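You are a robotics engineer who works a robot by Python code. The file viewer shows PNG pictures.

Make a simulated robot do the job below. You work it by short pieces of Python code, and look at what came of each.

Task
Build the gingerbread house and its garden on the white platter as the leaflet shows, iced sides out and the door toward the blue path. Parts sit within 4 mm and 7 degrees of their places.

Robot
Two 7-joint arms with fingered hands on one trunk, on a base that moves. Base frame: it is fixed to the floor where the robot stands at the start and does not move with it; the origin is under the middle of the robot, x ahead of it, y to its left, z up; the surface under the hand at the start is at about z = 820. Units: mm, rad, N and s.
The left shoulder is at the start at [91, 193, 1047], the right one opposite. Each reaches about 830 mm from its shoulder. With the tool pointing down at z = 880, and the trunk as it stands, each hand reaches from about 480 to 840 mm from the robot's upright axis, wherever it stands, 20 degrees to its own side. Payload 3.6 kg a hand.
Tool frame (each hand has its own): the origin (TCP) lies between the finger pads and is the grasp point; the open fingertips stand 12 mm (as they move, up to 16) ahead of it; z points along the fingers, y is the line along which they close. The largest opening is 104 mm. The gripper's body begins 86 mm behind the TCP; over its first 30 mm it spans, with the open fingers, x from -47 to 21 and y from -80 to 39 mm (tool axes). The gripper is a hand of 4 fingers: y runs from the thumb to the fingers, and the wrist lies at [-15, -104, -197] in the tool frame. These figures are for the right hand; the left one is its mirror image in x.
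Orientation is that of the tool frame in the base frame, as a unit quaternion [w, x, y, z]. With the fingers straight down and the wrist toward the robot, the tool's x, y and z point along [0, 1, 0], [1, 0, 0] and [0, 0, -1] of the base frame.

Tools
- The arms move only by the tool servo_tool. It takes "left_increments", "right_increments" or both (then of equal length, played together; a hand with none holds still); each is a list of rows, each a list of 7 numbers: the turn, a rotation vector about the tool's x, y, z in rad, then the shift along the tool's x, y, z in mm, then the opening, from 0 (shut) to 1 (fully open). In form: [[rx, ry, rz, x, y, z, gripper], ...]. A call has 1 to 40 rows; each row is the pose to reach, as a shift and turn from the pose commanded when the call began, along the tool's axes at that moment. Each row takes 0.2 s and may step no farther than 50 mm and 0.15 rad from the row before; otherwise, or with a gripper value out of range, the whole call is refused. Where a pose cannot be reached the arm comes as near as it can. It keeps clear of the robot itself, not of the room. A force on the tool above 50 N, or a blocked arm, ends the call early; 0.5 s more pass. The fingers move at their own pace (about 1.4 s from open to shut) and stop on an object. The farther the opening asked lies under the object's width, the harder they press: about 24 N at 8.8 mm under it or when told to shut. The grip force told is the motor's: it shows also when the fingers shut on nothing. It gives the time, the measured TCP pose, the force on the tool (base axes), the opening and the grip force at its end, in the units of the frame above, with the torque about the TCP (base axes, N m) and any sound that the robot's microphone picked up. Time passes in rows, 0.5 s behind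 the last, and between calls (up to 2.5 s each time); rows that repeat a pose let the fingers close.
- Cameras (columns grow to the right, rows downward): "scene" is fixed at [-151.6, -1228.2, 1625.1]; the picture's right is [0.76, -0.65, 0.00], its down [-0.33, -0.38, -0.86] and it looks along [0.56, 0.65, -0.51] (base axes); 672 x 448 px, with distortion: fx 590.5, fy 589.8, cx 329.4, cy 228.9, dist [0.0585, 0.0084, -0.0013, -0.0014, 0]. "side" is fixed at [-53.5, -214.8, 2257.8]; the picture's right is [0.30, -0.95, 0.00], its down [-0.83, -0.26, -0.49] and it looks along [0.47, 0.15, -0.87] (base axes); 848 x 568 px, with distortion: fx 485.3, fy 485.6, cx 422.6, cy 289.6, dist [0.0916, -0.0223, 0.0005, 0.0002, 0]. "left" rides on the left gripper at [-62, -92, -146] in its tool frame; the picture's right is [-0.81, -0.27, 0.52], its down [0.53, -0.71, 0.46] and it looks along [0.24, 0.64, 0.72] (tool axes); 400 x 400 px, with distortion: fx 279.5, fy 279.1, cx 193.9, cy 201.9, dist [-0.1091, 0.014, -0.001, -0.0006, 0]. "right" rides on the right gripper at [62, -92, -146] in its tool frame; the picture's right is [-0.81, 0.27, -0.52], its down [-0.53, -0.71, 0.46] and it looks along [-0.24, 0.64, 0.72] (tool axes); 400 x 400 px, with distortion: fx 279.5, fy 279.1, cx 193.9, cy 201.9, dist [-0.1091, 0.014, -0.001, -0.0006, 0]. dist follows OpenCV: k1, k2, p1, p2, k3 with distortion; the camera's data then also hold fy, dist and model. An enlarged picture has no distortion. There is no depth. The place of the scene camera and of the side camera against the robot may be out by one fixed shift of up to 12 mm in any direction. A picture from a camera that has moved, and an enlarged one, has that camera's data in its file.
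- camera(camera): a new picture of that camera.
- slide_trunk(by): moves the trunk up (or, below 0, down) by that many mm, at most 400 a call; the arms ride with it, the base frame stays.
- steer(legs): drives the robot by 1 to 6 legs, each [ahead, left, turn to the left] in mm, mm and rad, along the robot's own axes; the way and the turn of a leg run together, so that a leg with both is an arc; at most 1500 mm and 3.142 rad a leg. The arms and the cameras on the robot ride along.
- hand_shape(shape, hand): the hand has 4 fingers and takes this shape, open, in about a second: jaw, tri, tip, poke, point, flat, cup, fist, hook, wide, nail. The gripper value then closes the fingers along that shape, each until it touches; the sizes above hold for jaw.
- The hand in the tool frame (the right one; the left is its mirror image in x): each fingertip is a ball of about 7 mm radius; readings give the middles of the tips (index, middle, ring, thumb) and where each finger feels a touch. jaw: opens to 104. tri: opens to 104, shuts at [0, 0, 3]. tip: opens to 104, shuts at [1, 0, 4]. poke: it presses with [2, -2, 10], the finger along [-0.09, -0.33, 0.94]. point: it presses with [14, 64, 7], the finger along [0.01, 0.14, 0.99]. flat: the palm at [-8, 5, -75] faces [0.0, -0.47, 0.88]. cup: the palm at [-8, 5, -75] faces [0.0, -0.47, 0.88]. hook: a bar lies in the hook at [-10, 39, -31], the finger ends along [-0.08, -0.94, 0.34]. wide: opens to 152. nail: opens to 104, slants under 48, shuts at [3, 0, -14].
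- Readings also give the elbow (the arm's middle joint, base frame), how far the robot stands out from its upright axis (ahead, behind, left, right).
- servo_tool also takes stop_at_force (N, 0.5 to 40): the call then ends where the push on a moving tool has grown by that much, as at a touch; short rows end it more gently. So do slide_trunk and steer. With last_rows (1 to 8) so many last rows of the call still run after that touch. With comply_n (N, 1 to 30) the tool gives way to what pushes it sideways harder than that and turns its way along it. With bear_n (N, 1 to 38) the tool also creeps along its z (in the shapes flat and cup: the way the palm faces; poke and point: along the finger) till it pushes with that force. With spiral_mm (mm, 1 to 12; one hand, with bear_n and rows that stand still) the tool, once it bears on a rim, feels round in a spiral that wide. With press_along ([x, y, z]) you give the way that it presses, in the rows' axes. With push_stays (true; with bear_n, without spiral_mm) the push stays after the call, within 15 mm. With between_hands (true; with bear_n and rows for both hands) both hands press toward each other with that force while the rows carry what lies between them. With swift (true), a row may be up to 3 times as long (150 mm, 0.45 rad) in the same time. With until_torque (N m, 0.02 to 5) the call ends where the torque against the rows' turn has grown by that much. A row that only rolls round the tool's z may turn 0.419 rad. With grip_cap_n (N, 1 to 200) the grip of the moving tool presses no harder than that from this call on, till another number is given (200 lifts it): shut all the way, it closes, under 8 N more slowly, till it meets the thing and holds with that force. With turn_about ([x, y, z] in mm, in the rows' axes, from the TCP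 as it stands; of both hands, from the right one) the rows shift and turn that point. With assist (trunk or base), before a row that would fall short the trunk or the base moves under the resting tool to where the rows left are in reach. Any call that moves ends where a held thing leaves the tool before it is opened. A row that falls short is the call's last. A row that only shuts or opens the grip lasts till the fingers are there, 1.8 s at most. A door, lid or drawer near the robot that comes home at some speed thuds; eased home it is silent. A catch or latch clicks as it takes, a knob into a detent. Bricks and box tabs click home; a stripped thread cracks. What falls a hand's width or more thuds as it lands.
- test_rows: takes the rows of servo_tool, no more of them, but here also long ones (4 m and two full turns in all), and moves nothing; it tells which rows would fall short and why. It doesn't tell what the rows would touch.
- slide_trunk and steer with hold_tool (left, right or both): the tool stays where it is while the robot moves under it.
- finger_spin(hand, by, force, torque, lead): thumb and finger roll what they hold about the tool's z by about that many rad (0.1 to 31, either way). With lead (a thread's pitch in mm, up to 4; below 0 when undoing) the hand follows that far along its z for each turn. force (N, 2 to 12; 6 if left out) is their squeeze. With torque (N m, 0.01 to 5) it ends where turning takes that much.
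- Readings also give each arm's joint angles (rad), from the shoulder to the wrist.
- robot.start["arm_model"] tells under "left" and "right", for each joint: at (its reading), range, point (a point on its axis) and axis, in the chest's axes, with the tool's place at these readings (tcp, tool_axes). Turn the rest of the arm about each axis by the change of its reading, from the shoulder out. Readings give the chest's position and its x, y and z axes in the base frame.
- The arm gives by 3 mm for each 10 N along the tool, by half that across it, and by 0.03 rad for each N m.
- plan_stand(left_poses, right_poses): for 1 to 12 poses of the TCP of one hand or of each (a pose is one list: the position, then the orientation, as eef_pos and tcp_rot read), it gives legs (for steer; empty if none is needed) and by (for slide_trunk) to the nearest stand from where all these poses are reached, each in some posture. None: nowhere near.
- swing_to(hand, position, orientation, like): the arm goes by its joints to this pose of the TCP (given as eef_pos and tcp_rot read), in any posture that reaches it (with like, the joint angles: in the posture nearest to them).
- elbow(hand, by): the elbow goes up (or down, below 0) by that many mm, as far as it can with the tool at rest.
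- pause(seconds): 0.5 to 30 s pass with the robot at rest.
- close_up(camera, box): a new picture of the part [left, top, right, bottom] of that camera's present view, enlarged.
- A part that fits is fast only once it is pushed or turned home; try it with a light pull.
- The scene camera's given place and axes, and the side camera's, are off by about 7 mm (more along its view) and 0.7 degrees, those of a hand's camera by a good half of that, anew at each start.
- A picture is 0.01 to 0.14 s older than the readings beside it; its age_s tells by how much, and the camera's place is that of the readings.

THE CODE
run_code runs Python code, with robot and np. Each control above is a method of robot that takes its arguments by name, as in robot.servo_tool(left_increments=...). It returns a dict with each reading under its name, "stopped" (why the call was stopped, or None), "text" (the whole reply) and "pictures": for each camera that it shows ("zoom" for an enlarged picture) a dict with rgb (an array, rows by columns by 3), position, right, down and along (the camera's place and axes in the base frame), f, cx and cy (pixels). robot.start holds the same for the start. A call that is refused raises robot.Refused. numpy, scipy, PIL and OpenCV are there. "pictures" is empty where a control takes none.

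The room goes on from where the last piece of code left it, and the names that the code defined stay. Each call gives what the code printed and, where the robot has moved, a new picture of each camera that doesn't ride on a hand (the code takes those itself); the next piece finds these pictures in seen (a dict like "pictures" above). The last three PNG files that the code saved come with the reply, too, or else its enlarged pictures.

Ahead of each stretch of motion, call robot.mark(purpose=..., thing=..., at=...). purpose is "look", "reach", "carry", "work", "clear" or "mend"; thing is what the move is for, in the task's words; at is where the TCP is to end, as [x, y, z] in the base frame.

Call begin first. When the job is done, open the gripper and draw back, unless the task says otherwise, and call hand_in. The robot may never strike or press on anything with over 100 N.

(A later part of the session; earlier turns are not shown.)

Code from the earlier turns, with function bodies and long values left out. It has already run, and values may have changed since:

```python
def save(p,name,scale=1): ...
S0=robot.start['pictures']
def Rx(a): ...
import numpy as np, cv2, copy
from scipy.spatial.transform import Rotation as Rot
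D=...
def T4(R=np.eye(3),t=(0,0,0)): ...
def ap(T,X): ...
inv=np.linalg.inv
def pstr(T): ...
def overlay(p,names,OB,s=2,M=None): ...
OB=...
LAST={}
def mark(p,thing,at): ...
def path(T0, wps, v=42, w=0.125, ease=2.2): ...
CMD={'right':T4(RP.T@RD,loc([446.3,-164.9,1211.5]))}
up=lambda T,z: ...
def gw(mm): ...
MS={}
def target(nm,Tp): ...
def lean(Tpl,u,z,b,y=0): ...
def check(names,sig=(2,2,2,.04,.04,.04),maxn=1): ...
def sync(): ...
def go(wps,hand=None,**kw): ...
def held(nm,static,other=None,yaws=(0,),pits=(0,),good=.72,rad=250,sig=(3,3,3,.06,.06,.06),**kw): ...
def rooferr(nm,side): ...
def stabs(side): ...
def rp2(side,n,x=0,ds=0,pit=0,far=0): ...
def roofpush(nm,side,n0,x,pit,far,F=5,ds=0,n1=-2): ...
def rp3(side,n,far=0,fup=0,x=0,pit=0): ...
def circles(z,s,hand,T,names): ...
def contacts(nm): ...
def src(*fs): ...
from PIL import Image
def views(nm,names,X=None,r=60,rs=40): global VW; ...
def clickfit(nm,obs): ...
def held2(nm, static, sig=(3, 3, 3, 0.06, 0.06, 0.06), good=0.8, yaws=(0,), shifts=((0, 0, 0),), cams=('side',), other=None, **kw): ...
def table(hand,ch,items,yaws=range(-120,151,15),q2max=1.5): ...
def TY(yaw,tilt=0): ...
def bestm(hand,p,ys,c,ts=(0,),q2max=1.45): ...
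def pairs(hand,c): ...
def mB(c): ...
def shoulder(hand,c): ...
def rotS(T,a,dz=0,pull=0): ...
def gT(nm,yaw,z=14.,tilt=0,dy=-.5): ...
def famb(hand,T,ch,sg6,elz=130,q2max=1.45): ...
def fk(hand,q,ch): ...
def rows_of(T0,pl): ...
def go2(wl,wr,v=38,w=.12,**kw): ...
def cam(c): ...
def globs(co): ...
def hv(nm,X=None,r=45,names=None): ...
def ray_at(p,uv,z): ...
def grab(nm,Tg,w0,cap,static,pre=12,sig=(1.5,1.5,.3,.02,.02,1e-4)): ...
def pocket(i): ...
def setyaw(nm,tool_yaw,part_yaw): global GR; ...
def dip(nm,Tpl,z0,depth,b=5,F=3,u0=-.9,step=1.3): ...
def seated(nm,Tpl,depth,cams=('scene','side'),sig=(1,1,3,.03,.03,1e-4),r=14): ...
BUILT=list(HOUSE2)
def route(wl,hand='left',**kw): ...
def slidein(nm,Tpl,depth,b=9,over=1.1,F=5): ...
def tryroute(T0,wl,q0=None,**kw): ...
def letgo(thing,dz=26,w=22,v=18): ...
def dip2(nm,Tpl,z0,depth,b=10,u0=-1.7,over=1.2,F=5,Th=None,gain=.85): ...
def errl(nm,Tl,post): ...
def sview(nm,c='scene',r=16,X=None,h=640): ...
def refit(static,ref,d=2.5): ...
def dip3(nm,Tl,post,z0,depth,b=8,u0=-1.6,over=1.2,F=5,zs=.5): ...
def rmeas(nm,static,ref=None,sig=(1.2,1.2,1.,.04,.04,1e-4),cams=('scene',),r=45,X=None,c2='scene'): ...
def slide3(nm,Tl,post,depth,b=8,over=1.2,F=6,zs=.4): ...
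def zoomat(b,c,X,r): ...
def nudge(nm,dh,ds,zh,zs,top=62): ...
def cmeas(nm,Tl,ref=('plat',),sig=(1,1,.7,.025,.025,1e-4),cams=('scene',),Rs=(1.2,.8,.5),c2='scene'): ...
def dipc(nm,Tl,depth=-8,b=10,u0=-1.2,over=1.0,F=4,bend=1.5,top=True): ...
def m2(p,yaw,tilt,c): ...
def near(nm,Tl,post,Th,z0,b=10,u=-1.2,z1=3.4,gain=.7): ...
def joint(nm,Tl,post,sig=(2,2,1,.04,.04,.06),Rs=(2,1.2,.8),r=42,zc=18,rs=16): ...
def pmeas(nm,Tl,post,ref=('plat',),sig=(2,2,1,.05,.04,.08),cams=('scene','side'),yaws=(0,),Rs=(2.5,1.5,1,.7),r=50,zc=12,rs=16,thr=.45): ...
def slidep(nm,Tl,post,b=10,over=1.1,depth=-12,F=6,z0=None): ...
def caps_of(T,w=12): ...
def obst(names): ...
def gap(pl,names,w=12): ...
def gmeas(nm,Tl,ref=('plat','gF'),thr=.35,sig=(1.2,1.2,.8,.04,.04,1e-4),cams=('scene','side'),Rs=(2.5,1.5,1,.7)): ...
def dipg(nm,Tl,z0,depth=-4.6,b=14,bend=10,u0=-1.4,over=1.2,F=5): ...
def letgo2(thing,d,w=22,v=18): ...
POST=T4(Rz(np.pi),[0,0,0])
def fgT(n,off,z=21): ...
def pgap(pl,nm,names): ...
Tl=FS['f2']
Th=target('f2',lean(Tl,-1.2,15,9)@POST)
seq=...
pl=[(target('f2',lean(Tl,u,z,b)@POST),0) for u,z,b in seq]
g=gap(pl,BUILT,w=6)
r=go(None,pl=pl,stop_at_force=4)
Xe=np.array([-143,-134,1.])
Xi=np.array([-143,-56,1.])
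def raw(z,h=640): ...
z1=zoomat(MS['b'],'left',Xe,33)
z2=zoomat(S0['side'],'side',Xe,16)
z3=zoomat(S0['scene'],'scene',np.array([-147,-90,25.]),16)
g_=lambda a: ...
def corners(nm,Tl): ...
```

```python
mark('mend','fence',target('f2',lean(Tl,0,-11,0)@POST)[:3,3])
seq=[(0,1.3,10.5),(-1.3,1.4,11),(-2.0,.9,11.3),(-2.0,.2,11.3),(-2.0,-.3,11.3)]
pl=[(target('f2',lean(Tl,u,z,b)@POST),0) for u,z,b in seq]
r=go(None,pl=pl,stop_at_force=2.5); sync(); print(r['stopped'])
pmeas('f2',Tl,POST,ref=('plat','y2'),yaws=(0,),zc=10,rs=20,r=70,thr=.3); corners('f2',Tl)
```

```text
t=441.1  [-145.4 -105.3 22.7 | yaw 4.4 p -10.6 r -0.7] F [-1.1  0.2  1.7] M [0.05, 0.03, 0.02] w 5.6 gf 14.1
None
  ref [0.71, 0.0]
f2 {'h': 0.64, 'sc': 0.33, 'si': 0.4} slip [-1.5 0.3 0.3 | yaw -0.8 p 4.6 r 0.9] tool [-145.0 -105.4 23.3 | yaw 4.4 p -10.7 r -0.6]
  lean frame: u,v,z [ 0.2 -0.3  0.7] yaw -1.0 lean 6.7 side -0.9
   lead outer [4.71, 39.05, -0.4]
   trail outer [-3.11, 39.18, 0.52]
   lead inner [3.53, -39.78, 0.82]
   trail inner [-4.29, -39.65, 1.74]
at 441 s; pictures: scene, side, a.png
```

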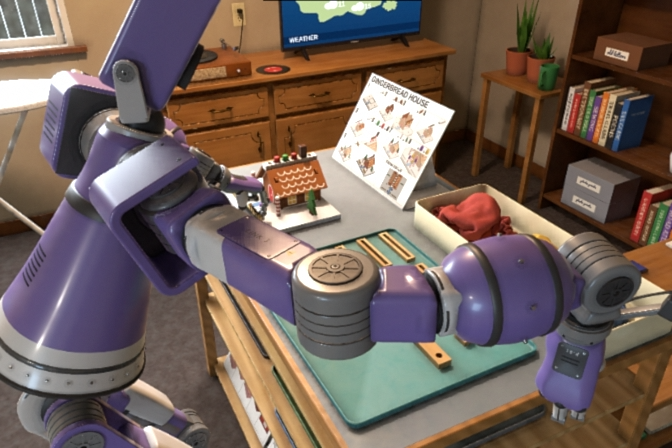

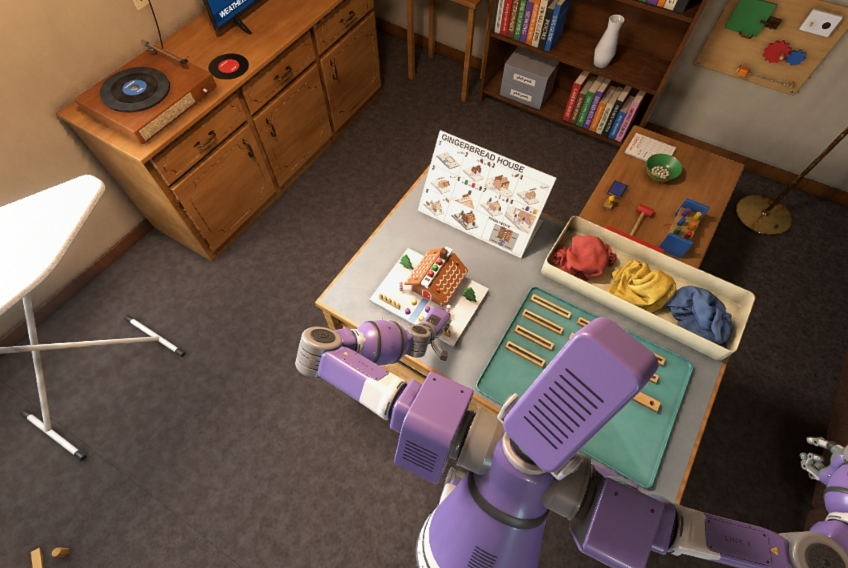

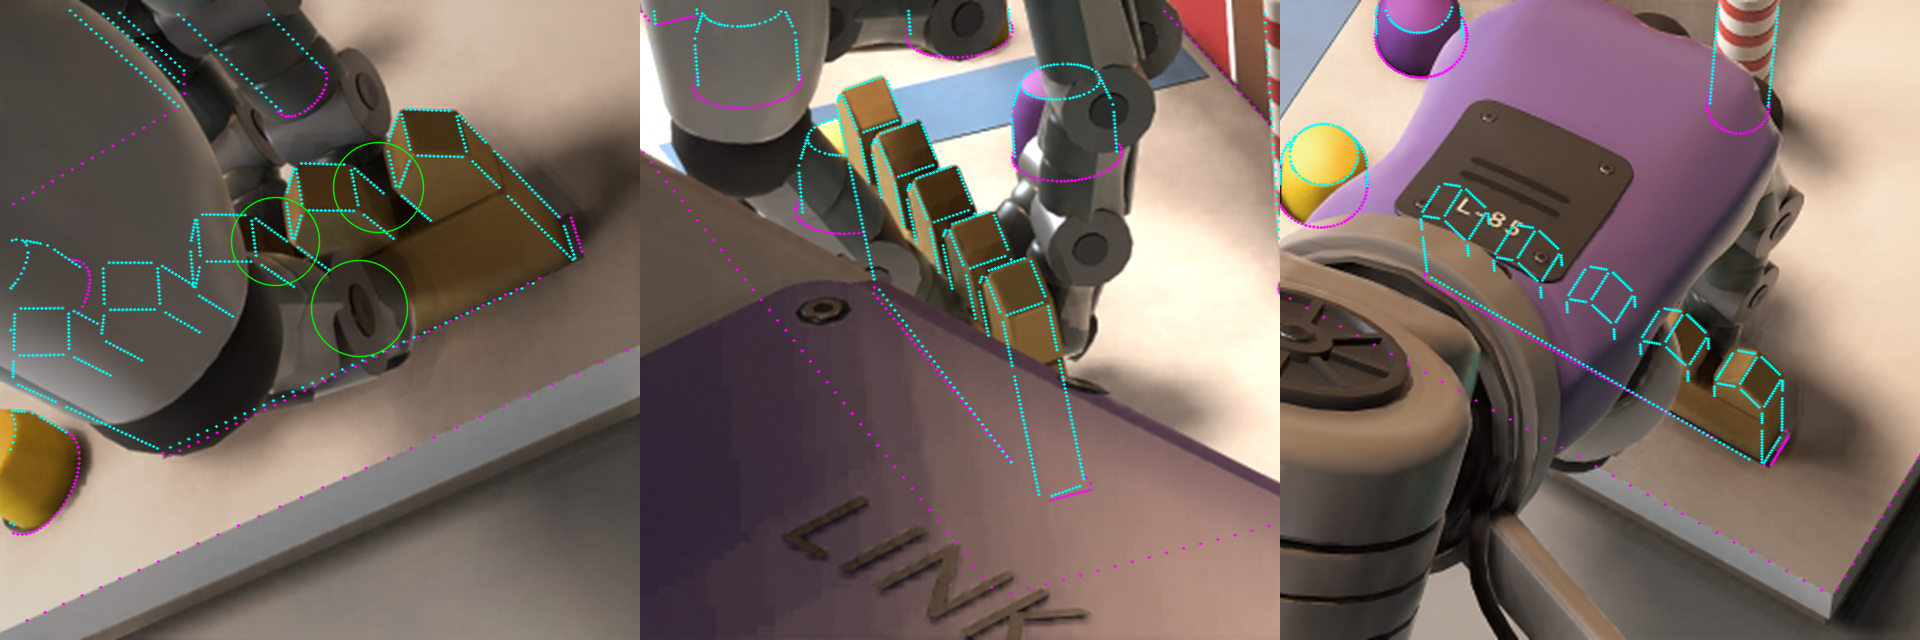

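```python
T0=CMD['left'].copy()
def mv(T,piv,rx=0,ry=0,rz=0,d=(0,0,0)):
    piv=np.array(piv,float); return T4(np.eye(3),piv+np.array(d))@T4(Rot.from_rotvec(np.radians([rx,ry,rz])).as_matrix(),[0,0,0])@T4(np.eye(3),-piv)@T
pv=[-143,-105,0]
pl=[(mv(T0,pv,rx=a,d=(0,y,z)),0) for a,y,z in((1,-.1,.2),(2,-.4,.3),(2.2,-1.1,.3),(2.2,-1.9,.3))]
r=go(None,pl=pl,stop_at_force=3); sync(); print(r['stopped'])
pmeas('f2',Tl,POST,ref=('plat','y2'),yaws=(0,),zc=10,rs=20,r=70,thr=.3); corners('f2',Tl)
z1=zoomat(MS['b'],'left',Xe,33); z2=zoomat(MS['b'],'left',Xi,33); save(np.hstack([g_(raw(z1)),g_(raw(z2))]),'b.png')
```

```text
t=442.4  [-145.8 -107.5 22.7 | yaw 3.8 p -10.9 r 1.6] F [-0.6  1.1 -0.3] M [0.02, 0.0, -0.02] w 5.6 gf 13.9
None
  ref [0.8, 0.0]
f2 {'h': 0.51, 'sc': 0.58, 'si': 0.38} slip [1.3 0.7 -0.6 | yaw 0.9 p -1.4 r -0.4] tool [-144.9 -107.8 22.3 | yaw 3.9 p -10.9 r 1.7]
  lean frame: u,v,z [-1.3  0.5 -0.2] yaw -0.5 lean 8.1 side -2.6
   lead outer [2.67, 39.9, -2.58]
   trail outer [-5.13, 39.96, -1.47]
   lead inner [2.55, -38.87, 1.03]
   trail inner [-5.25, -38.81, 2.14]
at 442 s; pictures: scene, side, a.png, b.png
```

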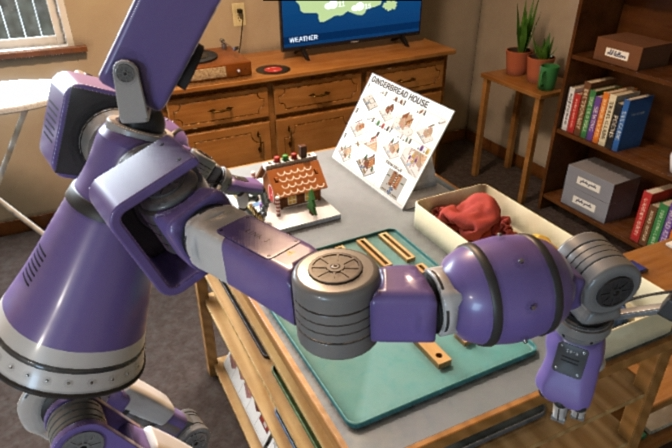

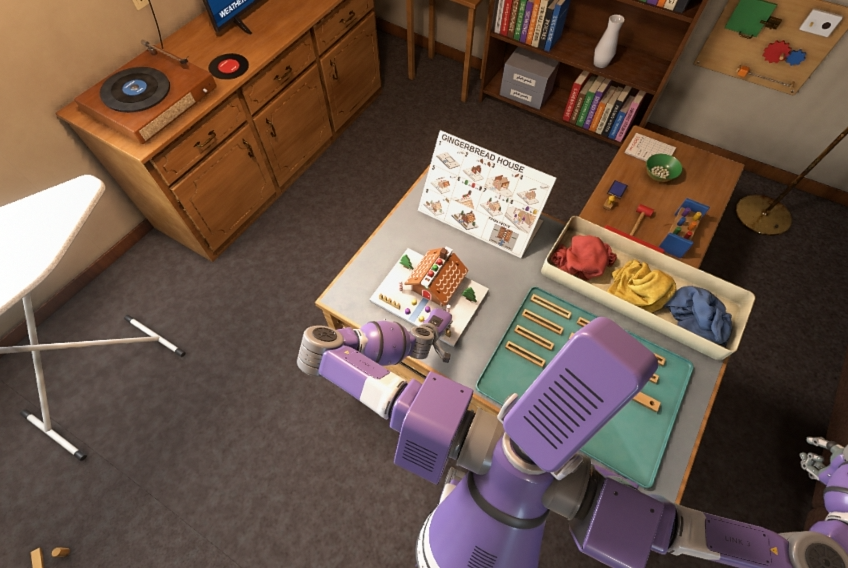

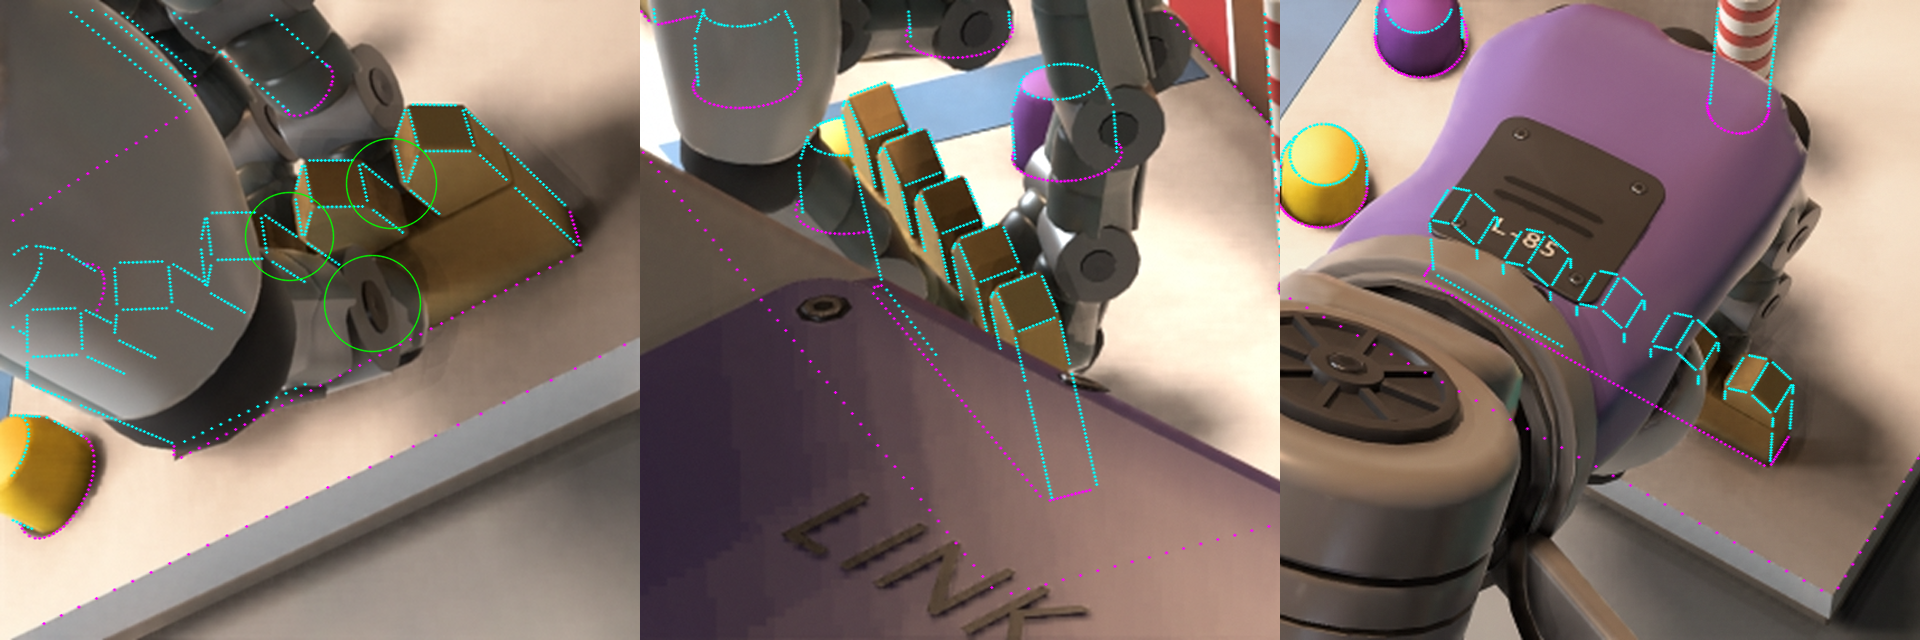

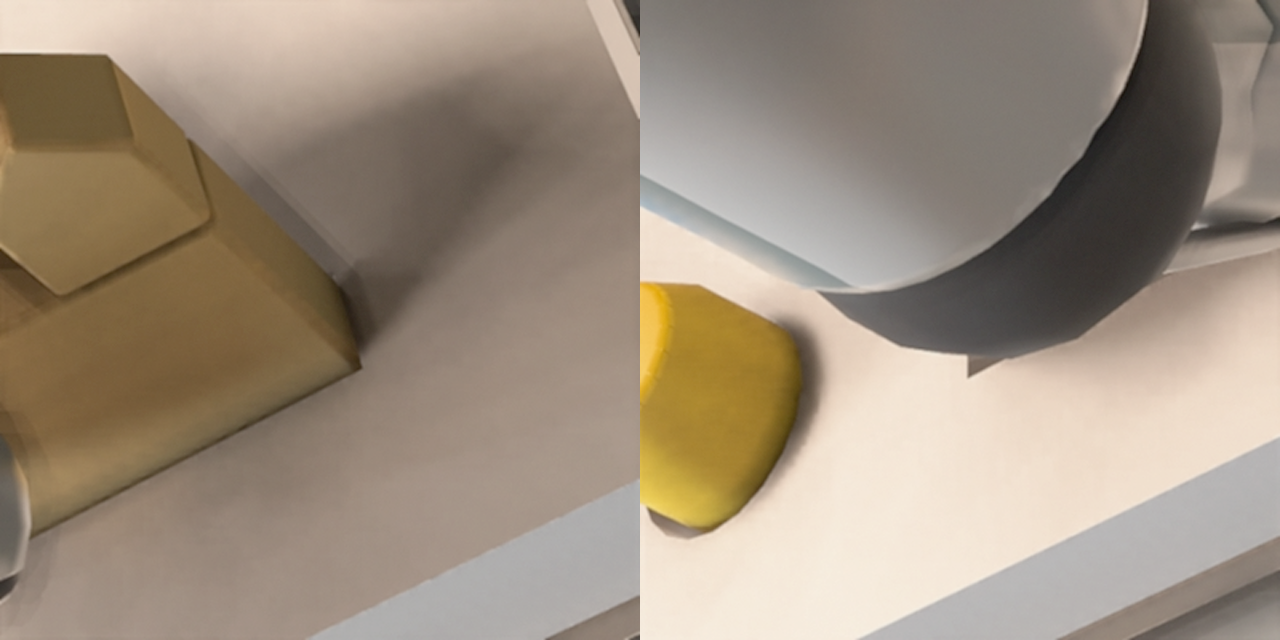

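```python
seq=[(-1.,.5,-.9,7.9,-1.8),(-.7,.5,-1.7,7.4,-1.),(-.6,.4,-2.8,6.5,-.4),(-.6,.2,-4.2,5.2,0),(-.7,0,-6,3.8,0),(-.7,-.1,-8,2.6,0),(-.7,-.1,-9.8,2,0)]
pl=[(target('f2',lean(Tl,u,z,b,y=v)@T4(Rx(np.radians(s)),[0,0,0])@POST),0) for u,v,z,b,s in seq]; g=gap(pl,BUILT,w=6); print(g); assert min(g)>4
mark('carry','fence',pl[-1][0][:3,3])
r=go(None,pl=pl,stop_at_force=4); sync(); print(r['stopped'])
pmeas('f2',Tl,POST,ref=('plat','y2'),yaws=(0,),zc=10,rs=20,r=70,thr=.3); corners('f2',Tl)
```

```text
[17, 17, 17, 16, 15, 14, 13, 12, 10, 10, 9, 8, 8]
t=444.1  [-143.6 -106.9 15.3 | yaw 4.5 p -5.0 r -0.7] F [-0.3  1.5  0.7] M [-0.02, 0.01, -0.02] w 5.6 gf 14.5
None
  ref [0.75, 0.0]
f2 {'h': 0.55, 'sc': 0.51, 'si': 0.34} slip [0.2 -0.2 -0.3 | yaw -0.4 p -0.3 r -0.6] tool [-142.6 -106.8 15.2 | yaw 4.6 p -5.0 r -0.5]
  lean frame: u,v,z [-1.5  0.8 -8.4] yaw -0.3 lean 2.7 side 0.6
   lead outer [2.66, 40.17, -8.21]
   trail outer [-5.21, 40.21, -7.84]
   lead inner [2.23, -38.68, -9.03]
   trail inner [-5.64, -38.64, -8.66]
at 444 s; pictures: scene, side, a.png
```

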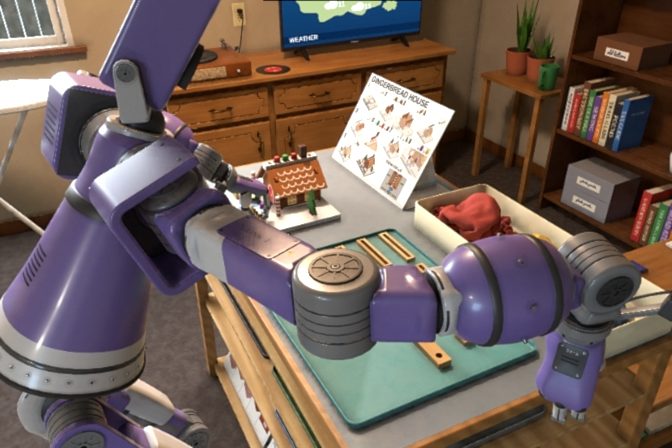

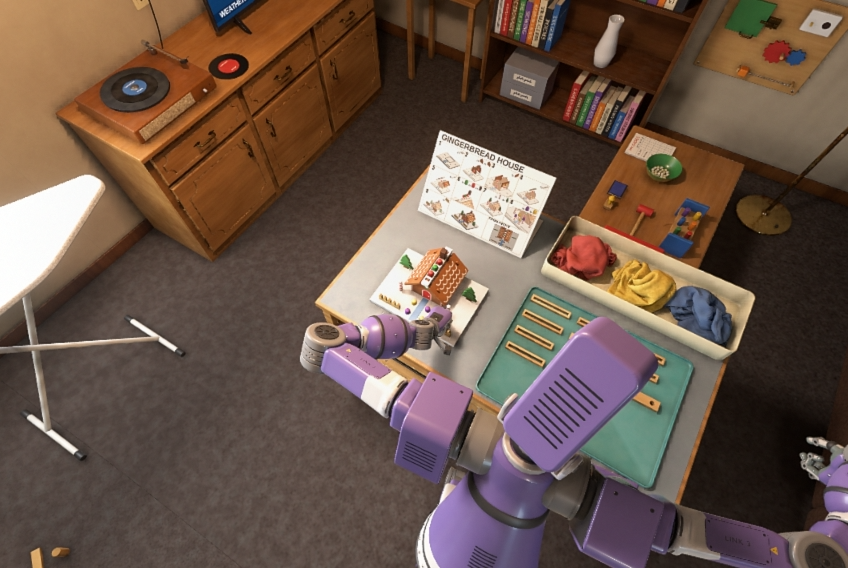

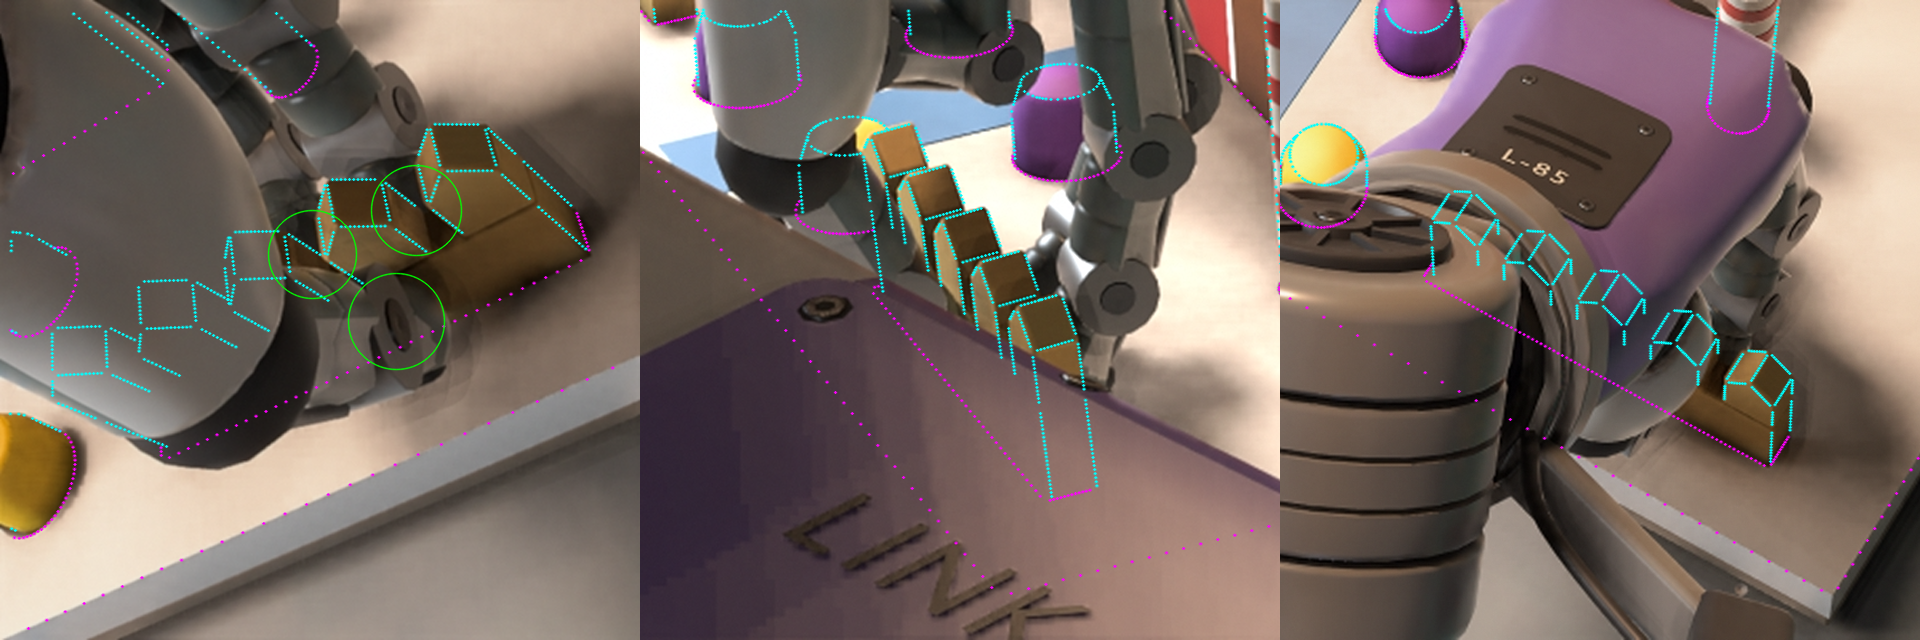

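```python
T0=up(CMD['left'],-1.8); T1=T4(np.eye(3),[-3.5,0,42])@T0
wl=[(T4(TY(18),[-165,-30,88]),gw(30)),(T4(TY(34),[-185,130,115]),gw(40)),(T4(TY(42),[-200,265,125]),gw(45))]
print(tryroute(T1,wl)); pb=path(T1,wl); g=gap(pb,BUILT+['f2'],w=40); print(g)
pa=[(T0,0),(T0,gw(19))]+path(T0,[(T1,gw(19))],v=20); g2=gap(pa,BUILT,w=19); print(g2)
s=robot.test_rows(left_increments=rows_of(CMD['left'],pa+pb))['text']; print(s[:60]); assert 'every row' in s and min(g)>8 and min(g2)>4
go(None,pl=[(T0,0)],stop_at_force=4)
letgo2('fence',[-3.5,0,42],w=19,v=20)
pl=route(wl); mark('clear','fence',wl[-1][0][:3,3]); go(None,pl=pl)
seated('f2',Tl@POST,-11,sig=(1,1,2,.02,.05,.01),r=24); BUILT.append('f2')
```

```text
('11 rows, margin -0.13 q2 1.57..1.80', [-522.0, 43.0, 351.0], [2.3, 1.7, -2.0, 1.3, 1.4, -0.8, 0.3])
[20, 27, 32, 32, 31, 33, 39, 49, 60, 65, 68, 71, 75, 83, 96, 110, 125, 136, 147, 152, 157]
[6, 6, 6, 7, 7, 11, 15, 18, 22, 23, 24]
every row is in reach
left fingertips at the last pose, as n
t=444.6  [-143.2 -107.2 13.4 | yaw 4.5 p -5.0 r -0.7] F [-1.2  0.6  1.8] M [-0.0, 0.05, 0.01] w 4.9 gf 13.8
t=446.8  [-146.8 -105.5 55.4 | yaw 4.5 p -5.2 r -0.7] F [-0.   0.1 -0.1] M [0.01, -0.03, 0.0] w 17.5 gf 0.2
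11 rows, margin -0.21 q2 1.57..1.80 lowest elbow [-522.   42.  351.] [ 2.3  1.7 -2.   1.3  1.4 -0.8  0.3] every row is in reach
t=449.5  [-200.7 266.7 123.5 | yaw 42.0 p 0.2 r 0.1] F [ 0.9  0.  -0.1] M [0.03, -0.0, -0.01] w 42.9 gf 0.1
f2 [-142.8 -95.7 -10.6 | yaw 0.0 p -1.0 r 0.0] sd [0.15, 0.11, 0.12, 0.21, 0.52, 0.11] {'scene': '300/347 0.06', 'side': '296/296 0.14'}
  off [  0.2  -0.6 -10.6] tilt -1.0 0.0
at 449 s; pictures: scene, side, s.png
```

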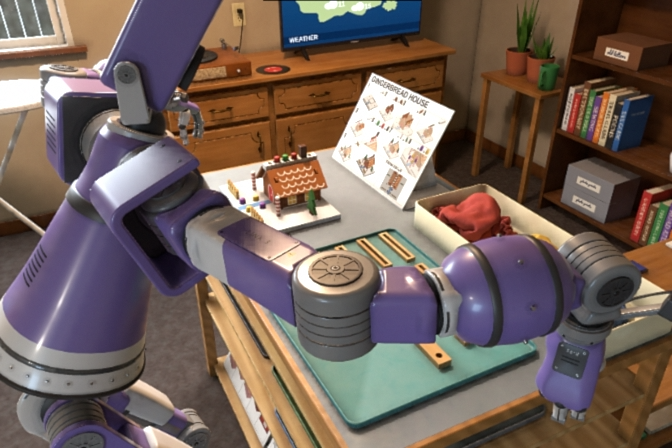

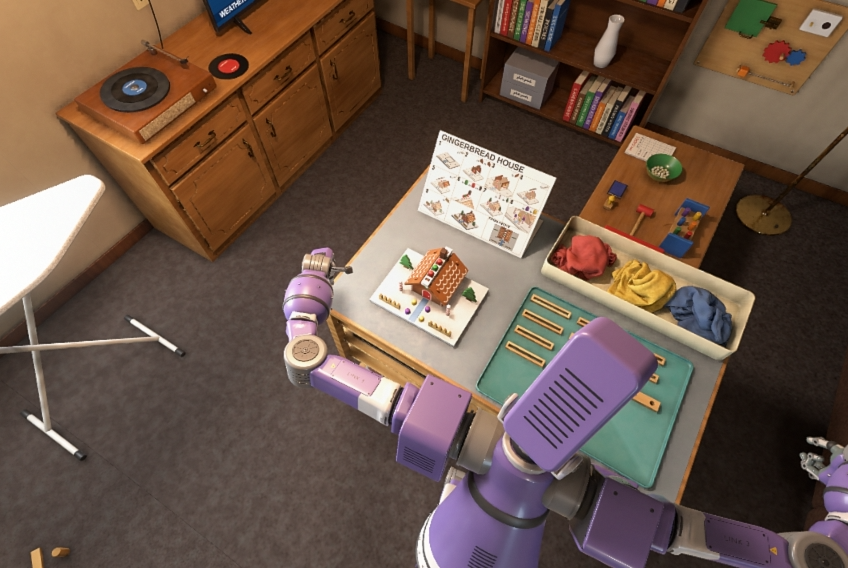

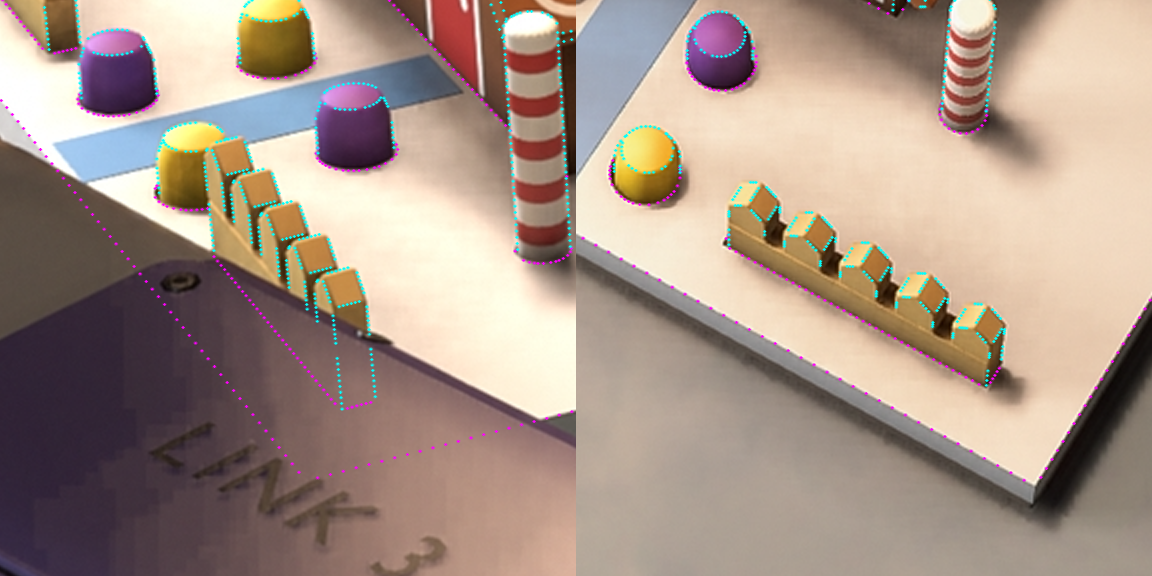

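```python
parts=[n for n in BUILT if n!='plat']; old={n:OB[n]['T'].copy() for n in BUILT}
import io,contextlib
with contextlib.redirect_stdout(io.StringIO()): F=check(parts,sig=(1.5,1.5,1.5,.03,.03,.03),maxn=3)
for n in parts:
    d=inv(old[n])@OB[n]['T']; print(n,pstr(OB[n]['T']),'changed by %.1f mm, %.1f deg'%(np.linalg.norm(d[:3,3]),np.degrees(np.linalg.norm(Rot.from_matrix(d[:3,:3]).as_rotvec()))))
a=robot.close_up(camera='side',box=[360,232,500,356])['pictures']['zoom']; b=robot.close_up(camera='scene',box=[215,132,350,238])['pictures']['zoom']
save(np.hstack([raw(a,800),raw(b,800)]),'a.png')
c=robot.close_up(camera='side',box=[412,125,562,260])['pictures']['zoom']; d=robot.close_up(camera='scene',box=[326,68,460,212])['pictures']['zoom']
save(np.hstack([raw(c,950),raw(d,950)]),'b.png')
e=robot.close_up(camera='side',box=[484,212,528,256])['pictures']['zoom']; f=robot.close_up(camera='scene',box=[376,160,416,202])['pictures']['zoom']
save(np.hstack([raw(e,800),raw(f,800)]),'c.png')
```

```text
gF [-59.9 0.5 -11.4 | yaw -0.1 p 0.2 r 0.1] changed by 0.3 mm, 0.4 deg
gB [59.8 -0.5 -11.7 | yaw 179.9 p -0.5 r 0.3] changed by 0.6 mm, 0.2 deg
w1 [0.2 55.4 -11.8 | yaw -89.4 p -0.3 r -0.1] changed by 0.0 mm, 0.0 deg
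w2 [-0.3 -57.1 -11.9 | yaw 89.3 p 0.6 r 0.4] changed by 0.3 mm, 1.0 deg
rd [-0.2 -0.0 102.5 | yaw 90.1 p -0.6 r 0.1] changed by 0.7 mm, 0.3 deg
r1 [-0.9 -75.2 43.7 | yaw 89.8 p 45.2 r 0.1] changed by 0.3 mm, 0.3 deg
r2 [-0.4 75.3 43.7 | yaw -90.3 p 45.1 r -0.1] changed by 0.5 mm, 0.2 deg
re1 [-39.0 -0.0 109.6 | yaw 45.0 p 0.6 r 0.6] changed by 1.1 mm, 0.2 deg
gr [-13.8 -0.5 109.5 | yaw 45.0 p 0.2 r 0.0] changed by 1.2 mm, 0.2 deg
re2 [12.1 -0.7 109.5 | yaw 45.0 p 0.1 r 0.4] changed by 0.9 mm, 0.1 deg
ch [39.1 0.5 109.1 | yaw 179.0 p -0.9 r 1.2] changed by 1.0 mm, 0.5 deg
c1 [-80.2 89.9 -11.1 | yaw 159.9 p 0.1 r -0.5] changed by 0.5 mm, 0.3 deg
c2 [-79.8 -90.1 -11.3 | yaw -122.0 p -0.0 r 0.1] changed by 0.1 mm, 0.1 deg
t1 [5.5 -121.5 -11.7 | yaw 0.2 p 0.1 r -0.0] changed by 0.3 mm, 0.2 deg
t2 [5.0 121.9 -10.9 | yaw 1.0 p -0.1 r -0.1] changed by 0.2 mm, 0.1 deg
y1 [-99.9 25.9 -6.7 | yaw 180.0 p -0.2 r 0.3] changed by 0.1 mm, 0.1 deg
p1 [-100.2 -25.8 -6.5 | yaw 180.0 p -0.7 r 1.6] changed by 0.1 mm, 0.3 deg
p2 [-139.8 26.2 -6.4 | yaw -160.0 p -1.5 r 0.8] changed by 0.1 mm, 0.2 deg
y2 [-139.6 -26.7 -6.4 | yaw -160.0 p 0.2 r 0.2] changed by 0.3 mm, 0.6 deg
f1 [-142.7 94.3 -10.8 | yaw -0.3 p -0.4 r 0.0] changed by 0.2 mm, 0.1 deg
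f2 [-142.8 -95.8 -10.6 | yaw 0.0 p -1.0 r 0.0] changed by 0.1 mm, 0.0 deg
at 449 s; pictures: none, as the robot has not moved
```

```python
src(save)
import os
print(os.getcwd(),[(x,os.path.getsize(x)) for x in os.listdir('.') if x.endswith('.png')][:30])
Image.fromarray(np.hstack([raw(a,640),raw(b,640)])).save('final_house.png')
Image.fromarray(np.hstack([raw(c,800),raw(d,800)])).save('final_leaflet.png')
Image.fromarray(np.hstack([raw(e,640),raw(f,640)])).save('final_plan.png')
```

```text
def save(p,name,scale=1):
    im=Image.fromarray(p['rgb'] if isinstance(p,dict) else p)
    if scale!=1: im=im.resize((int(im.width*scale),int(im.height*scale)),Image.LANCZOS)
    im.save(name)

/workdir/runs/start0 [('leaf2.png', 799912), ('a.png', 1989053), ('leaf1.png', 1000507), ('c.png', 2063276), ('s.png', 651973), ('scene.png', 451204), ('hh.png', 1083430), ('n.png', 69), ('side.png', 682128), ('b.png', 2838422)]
at 449 s; pictures: final_house.png, final_plan.png
```

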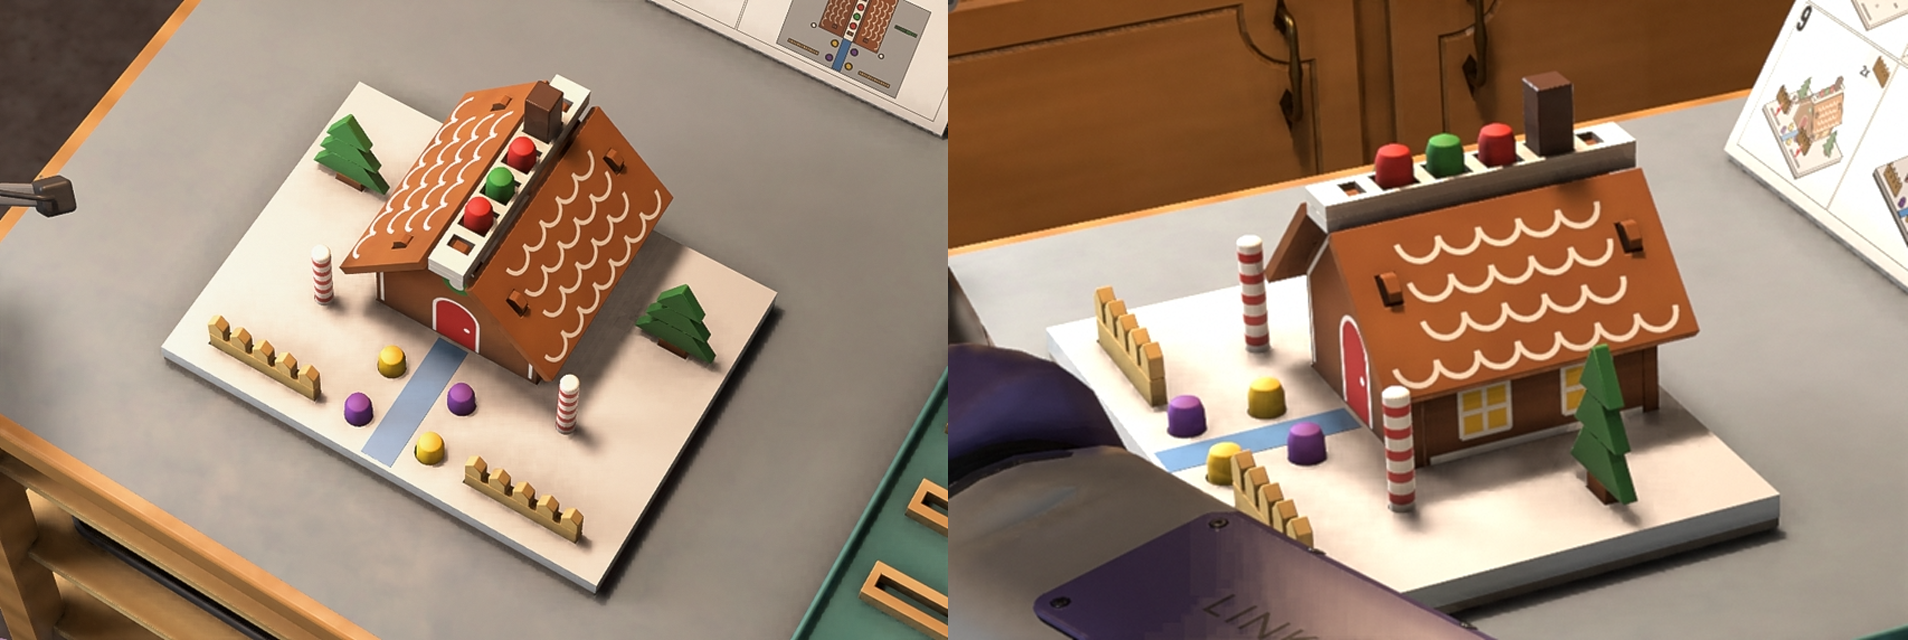

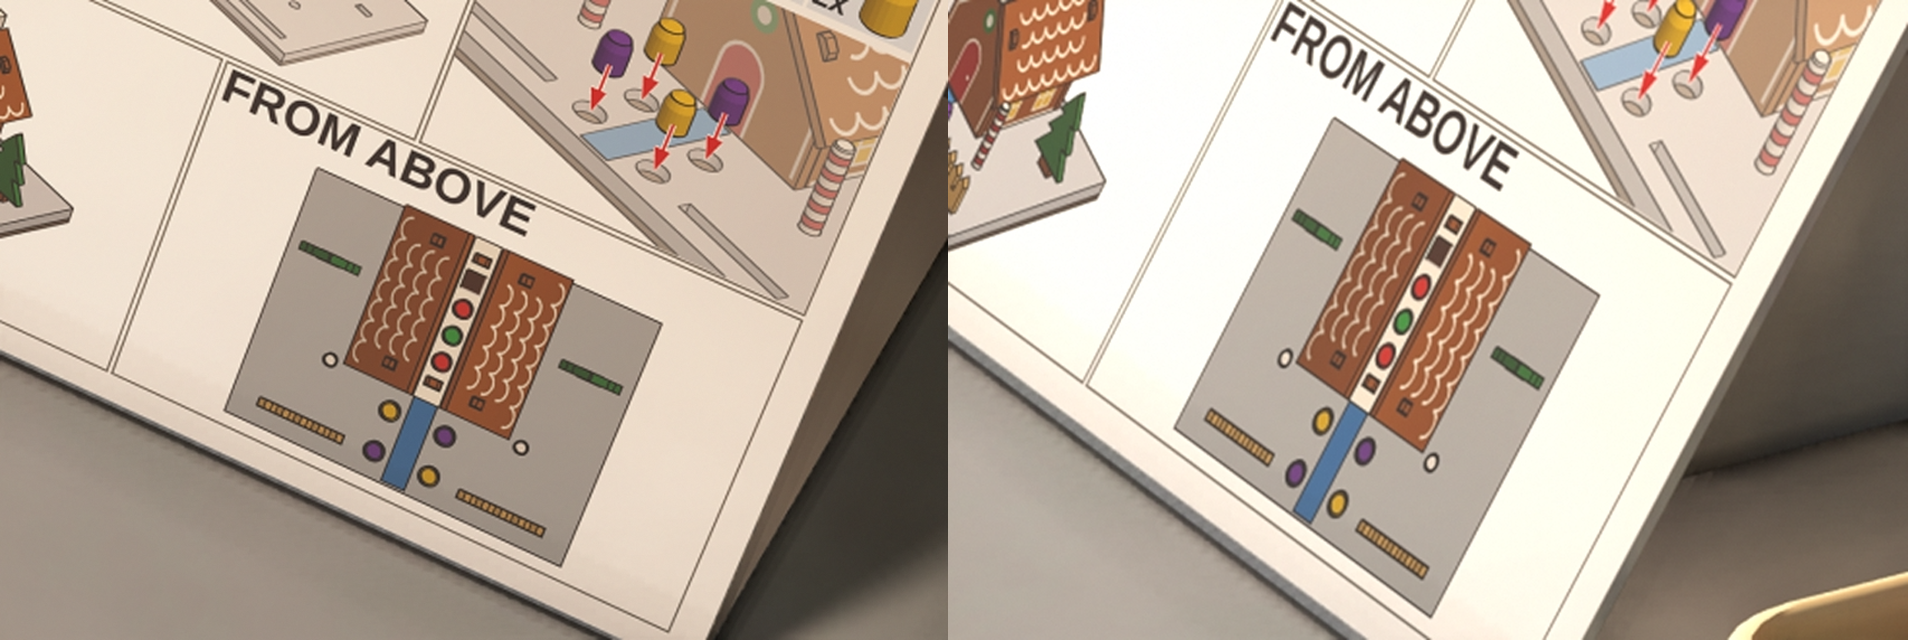

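```python
Image.fromarray(raw(c,1000)).save('final_leaflet2.png')
L_=robot.camera(camera='left')['pictures']['left']; R_=robot.camera(camera='right')['pictures']['right']
t_=robot.close_up(camera='side',box=[468,275,700,495])['pictures']['zoom']
Image.fromarray(np.hstack([raw(L_,560),raw(R_,560),raw(t_,560)])).save('final_rest.png')
print({k:LAST[k] for k in LAST if 'opening' in k or 'touch' in k})
```

```text
{'right_touch': [[7.8, -0.1, 4.6], [-9.7, 1.5, 4.2], None, [0.4, -6.4, 2.8]], 'left_touch': [[-8.2, 3.3, 3.0], [8.9, 3.9, 1.7], None, [0.0, -5.5, 3.2]]}
at 449 s; pictures: final_leaflet2.png, final_rest.png
```

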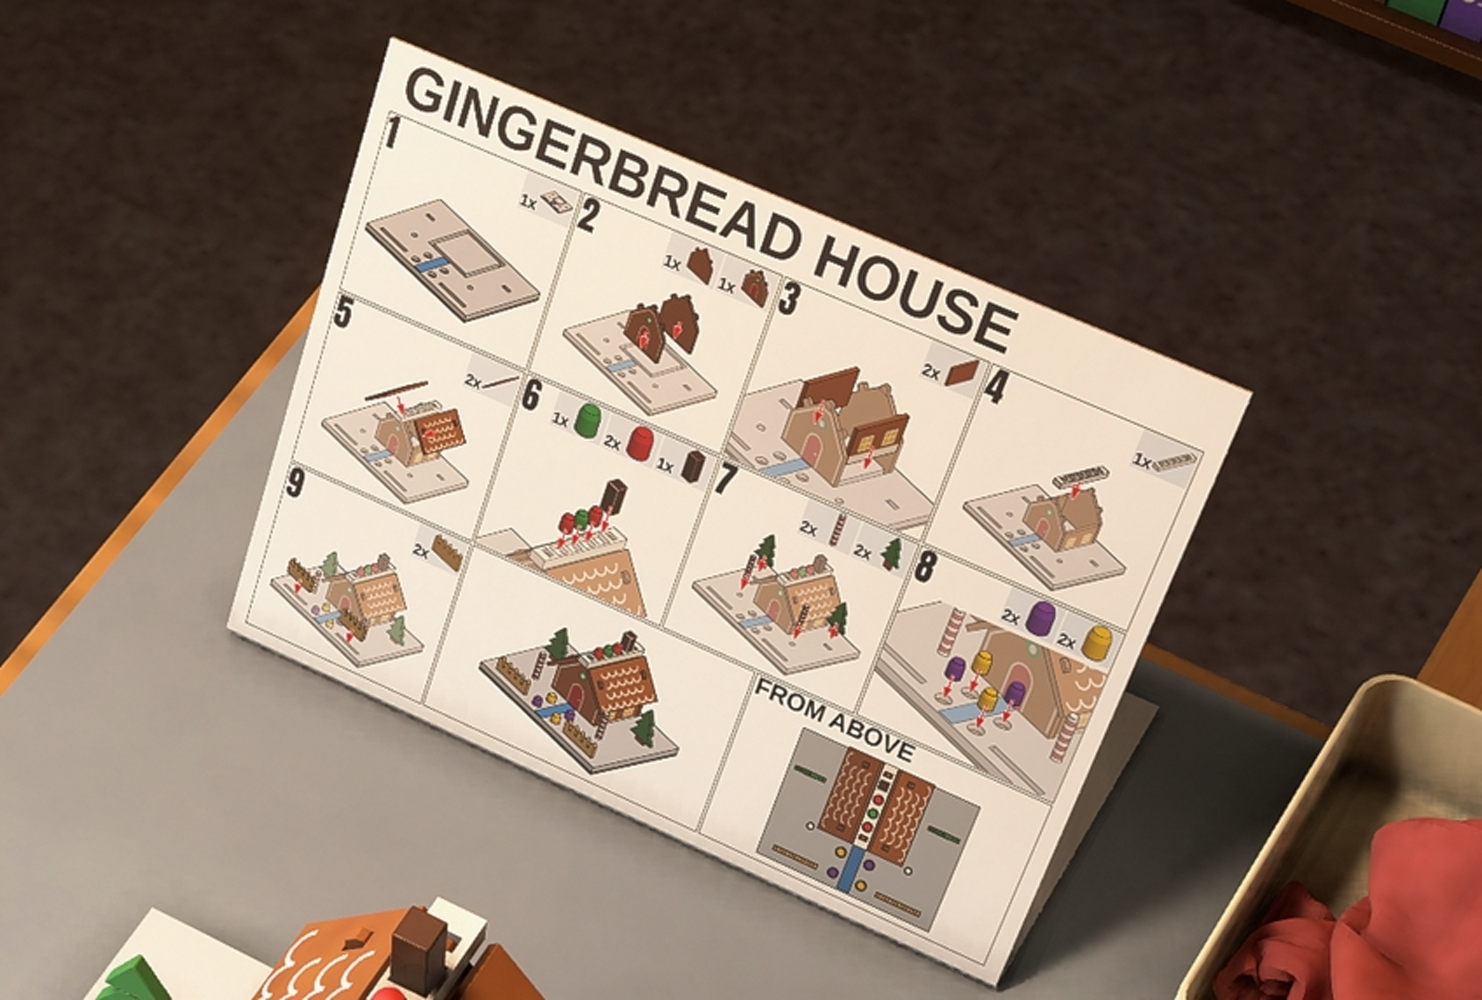

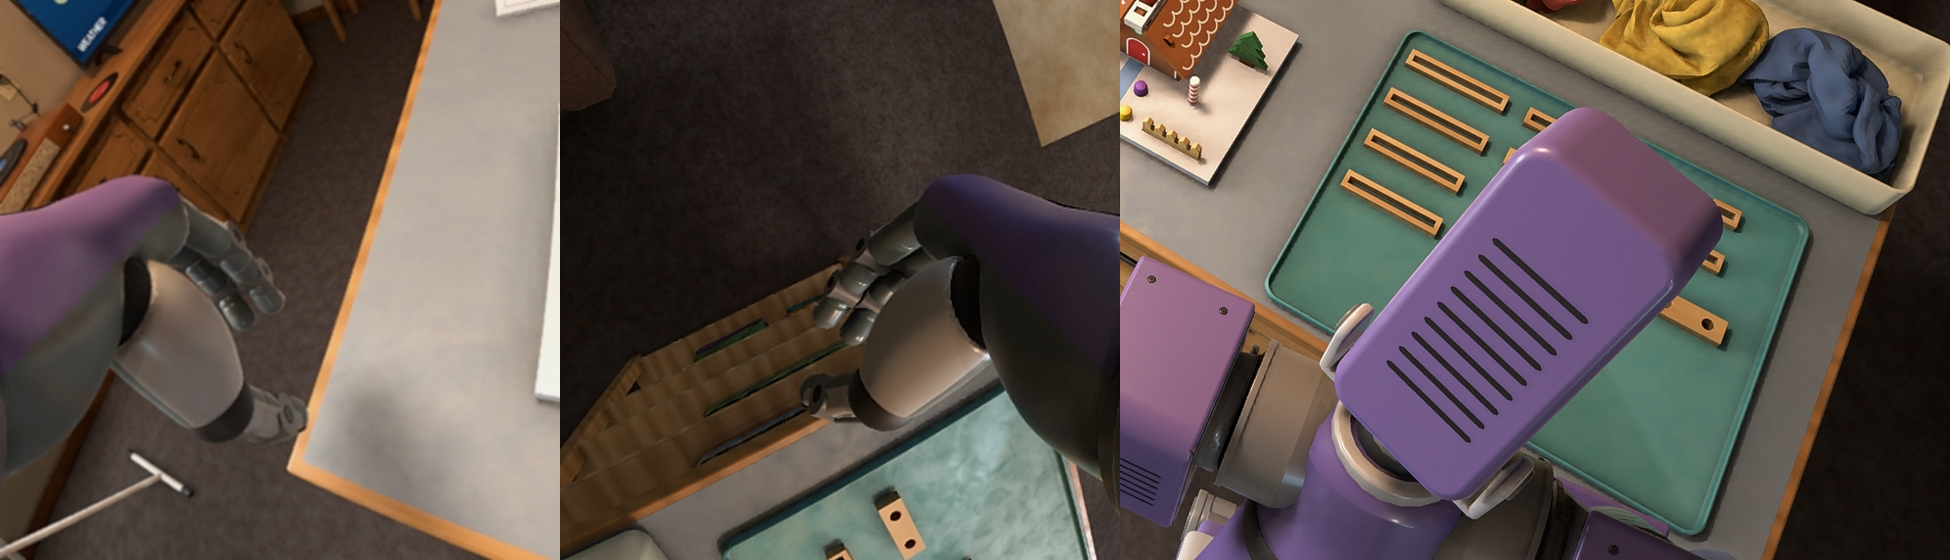

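Request:
hand_in()

```text
Handed in.
```

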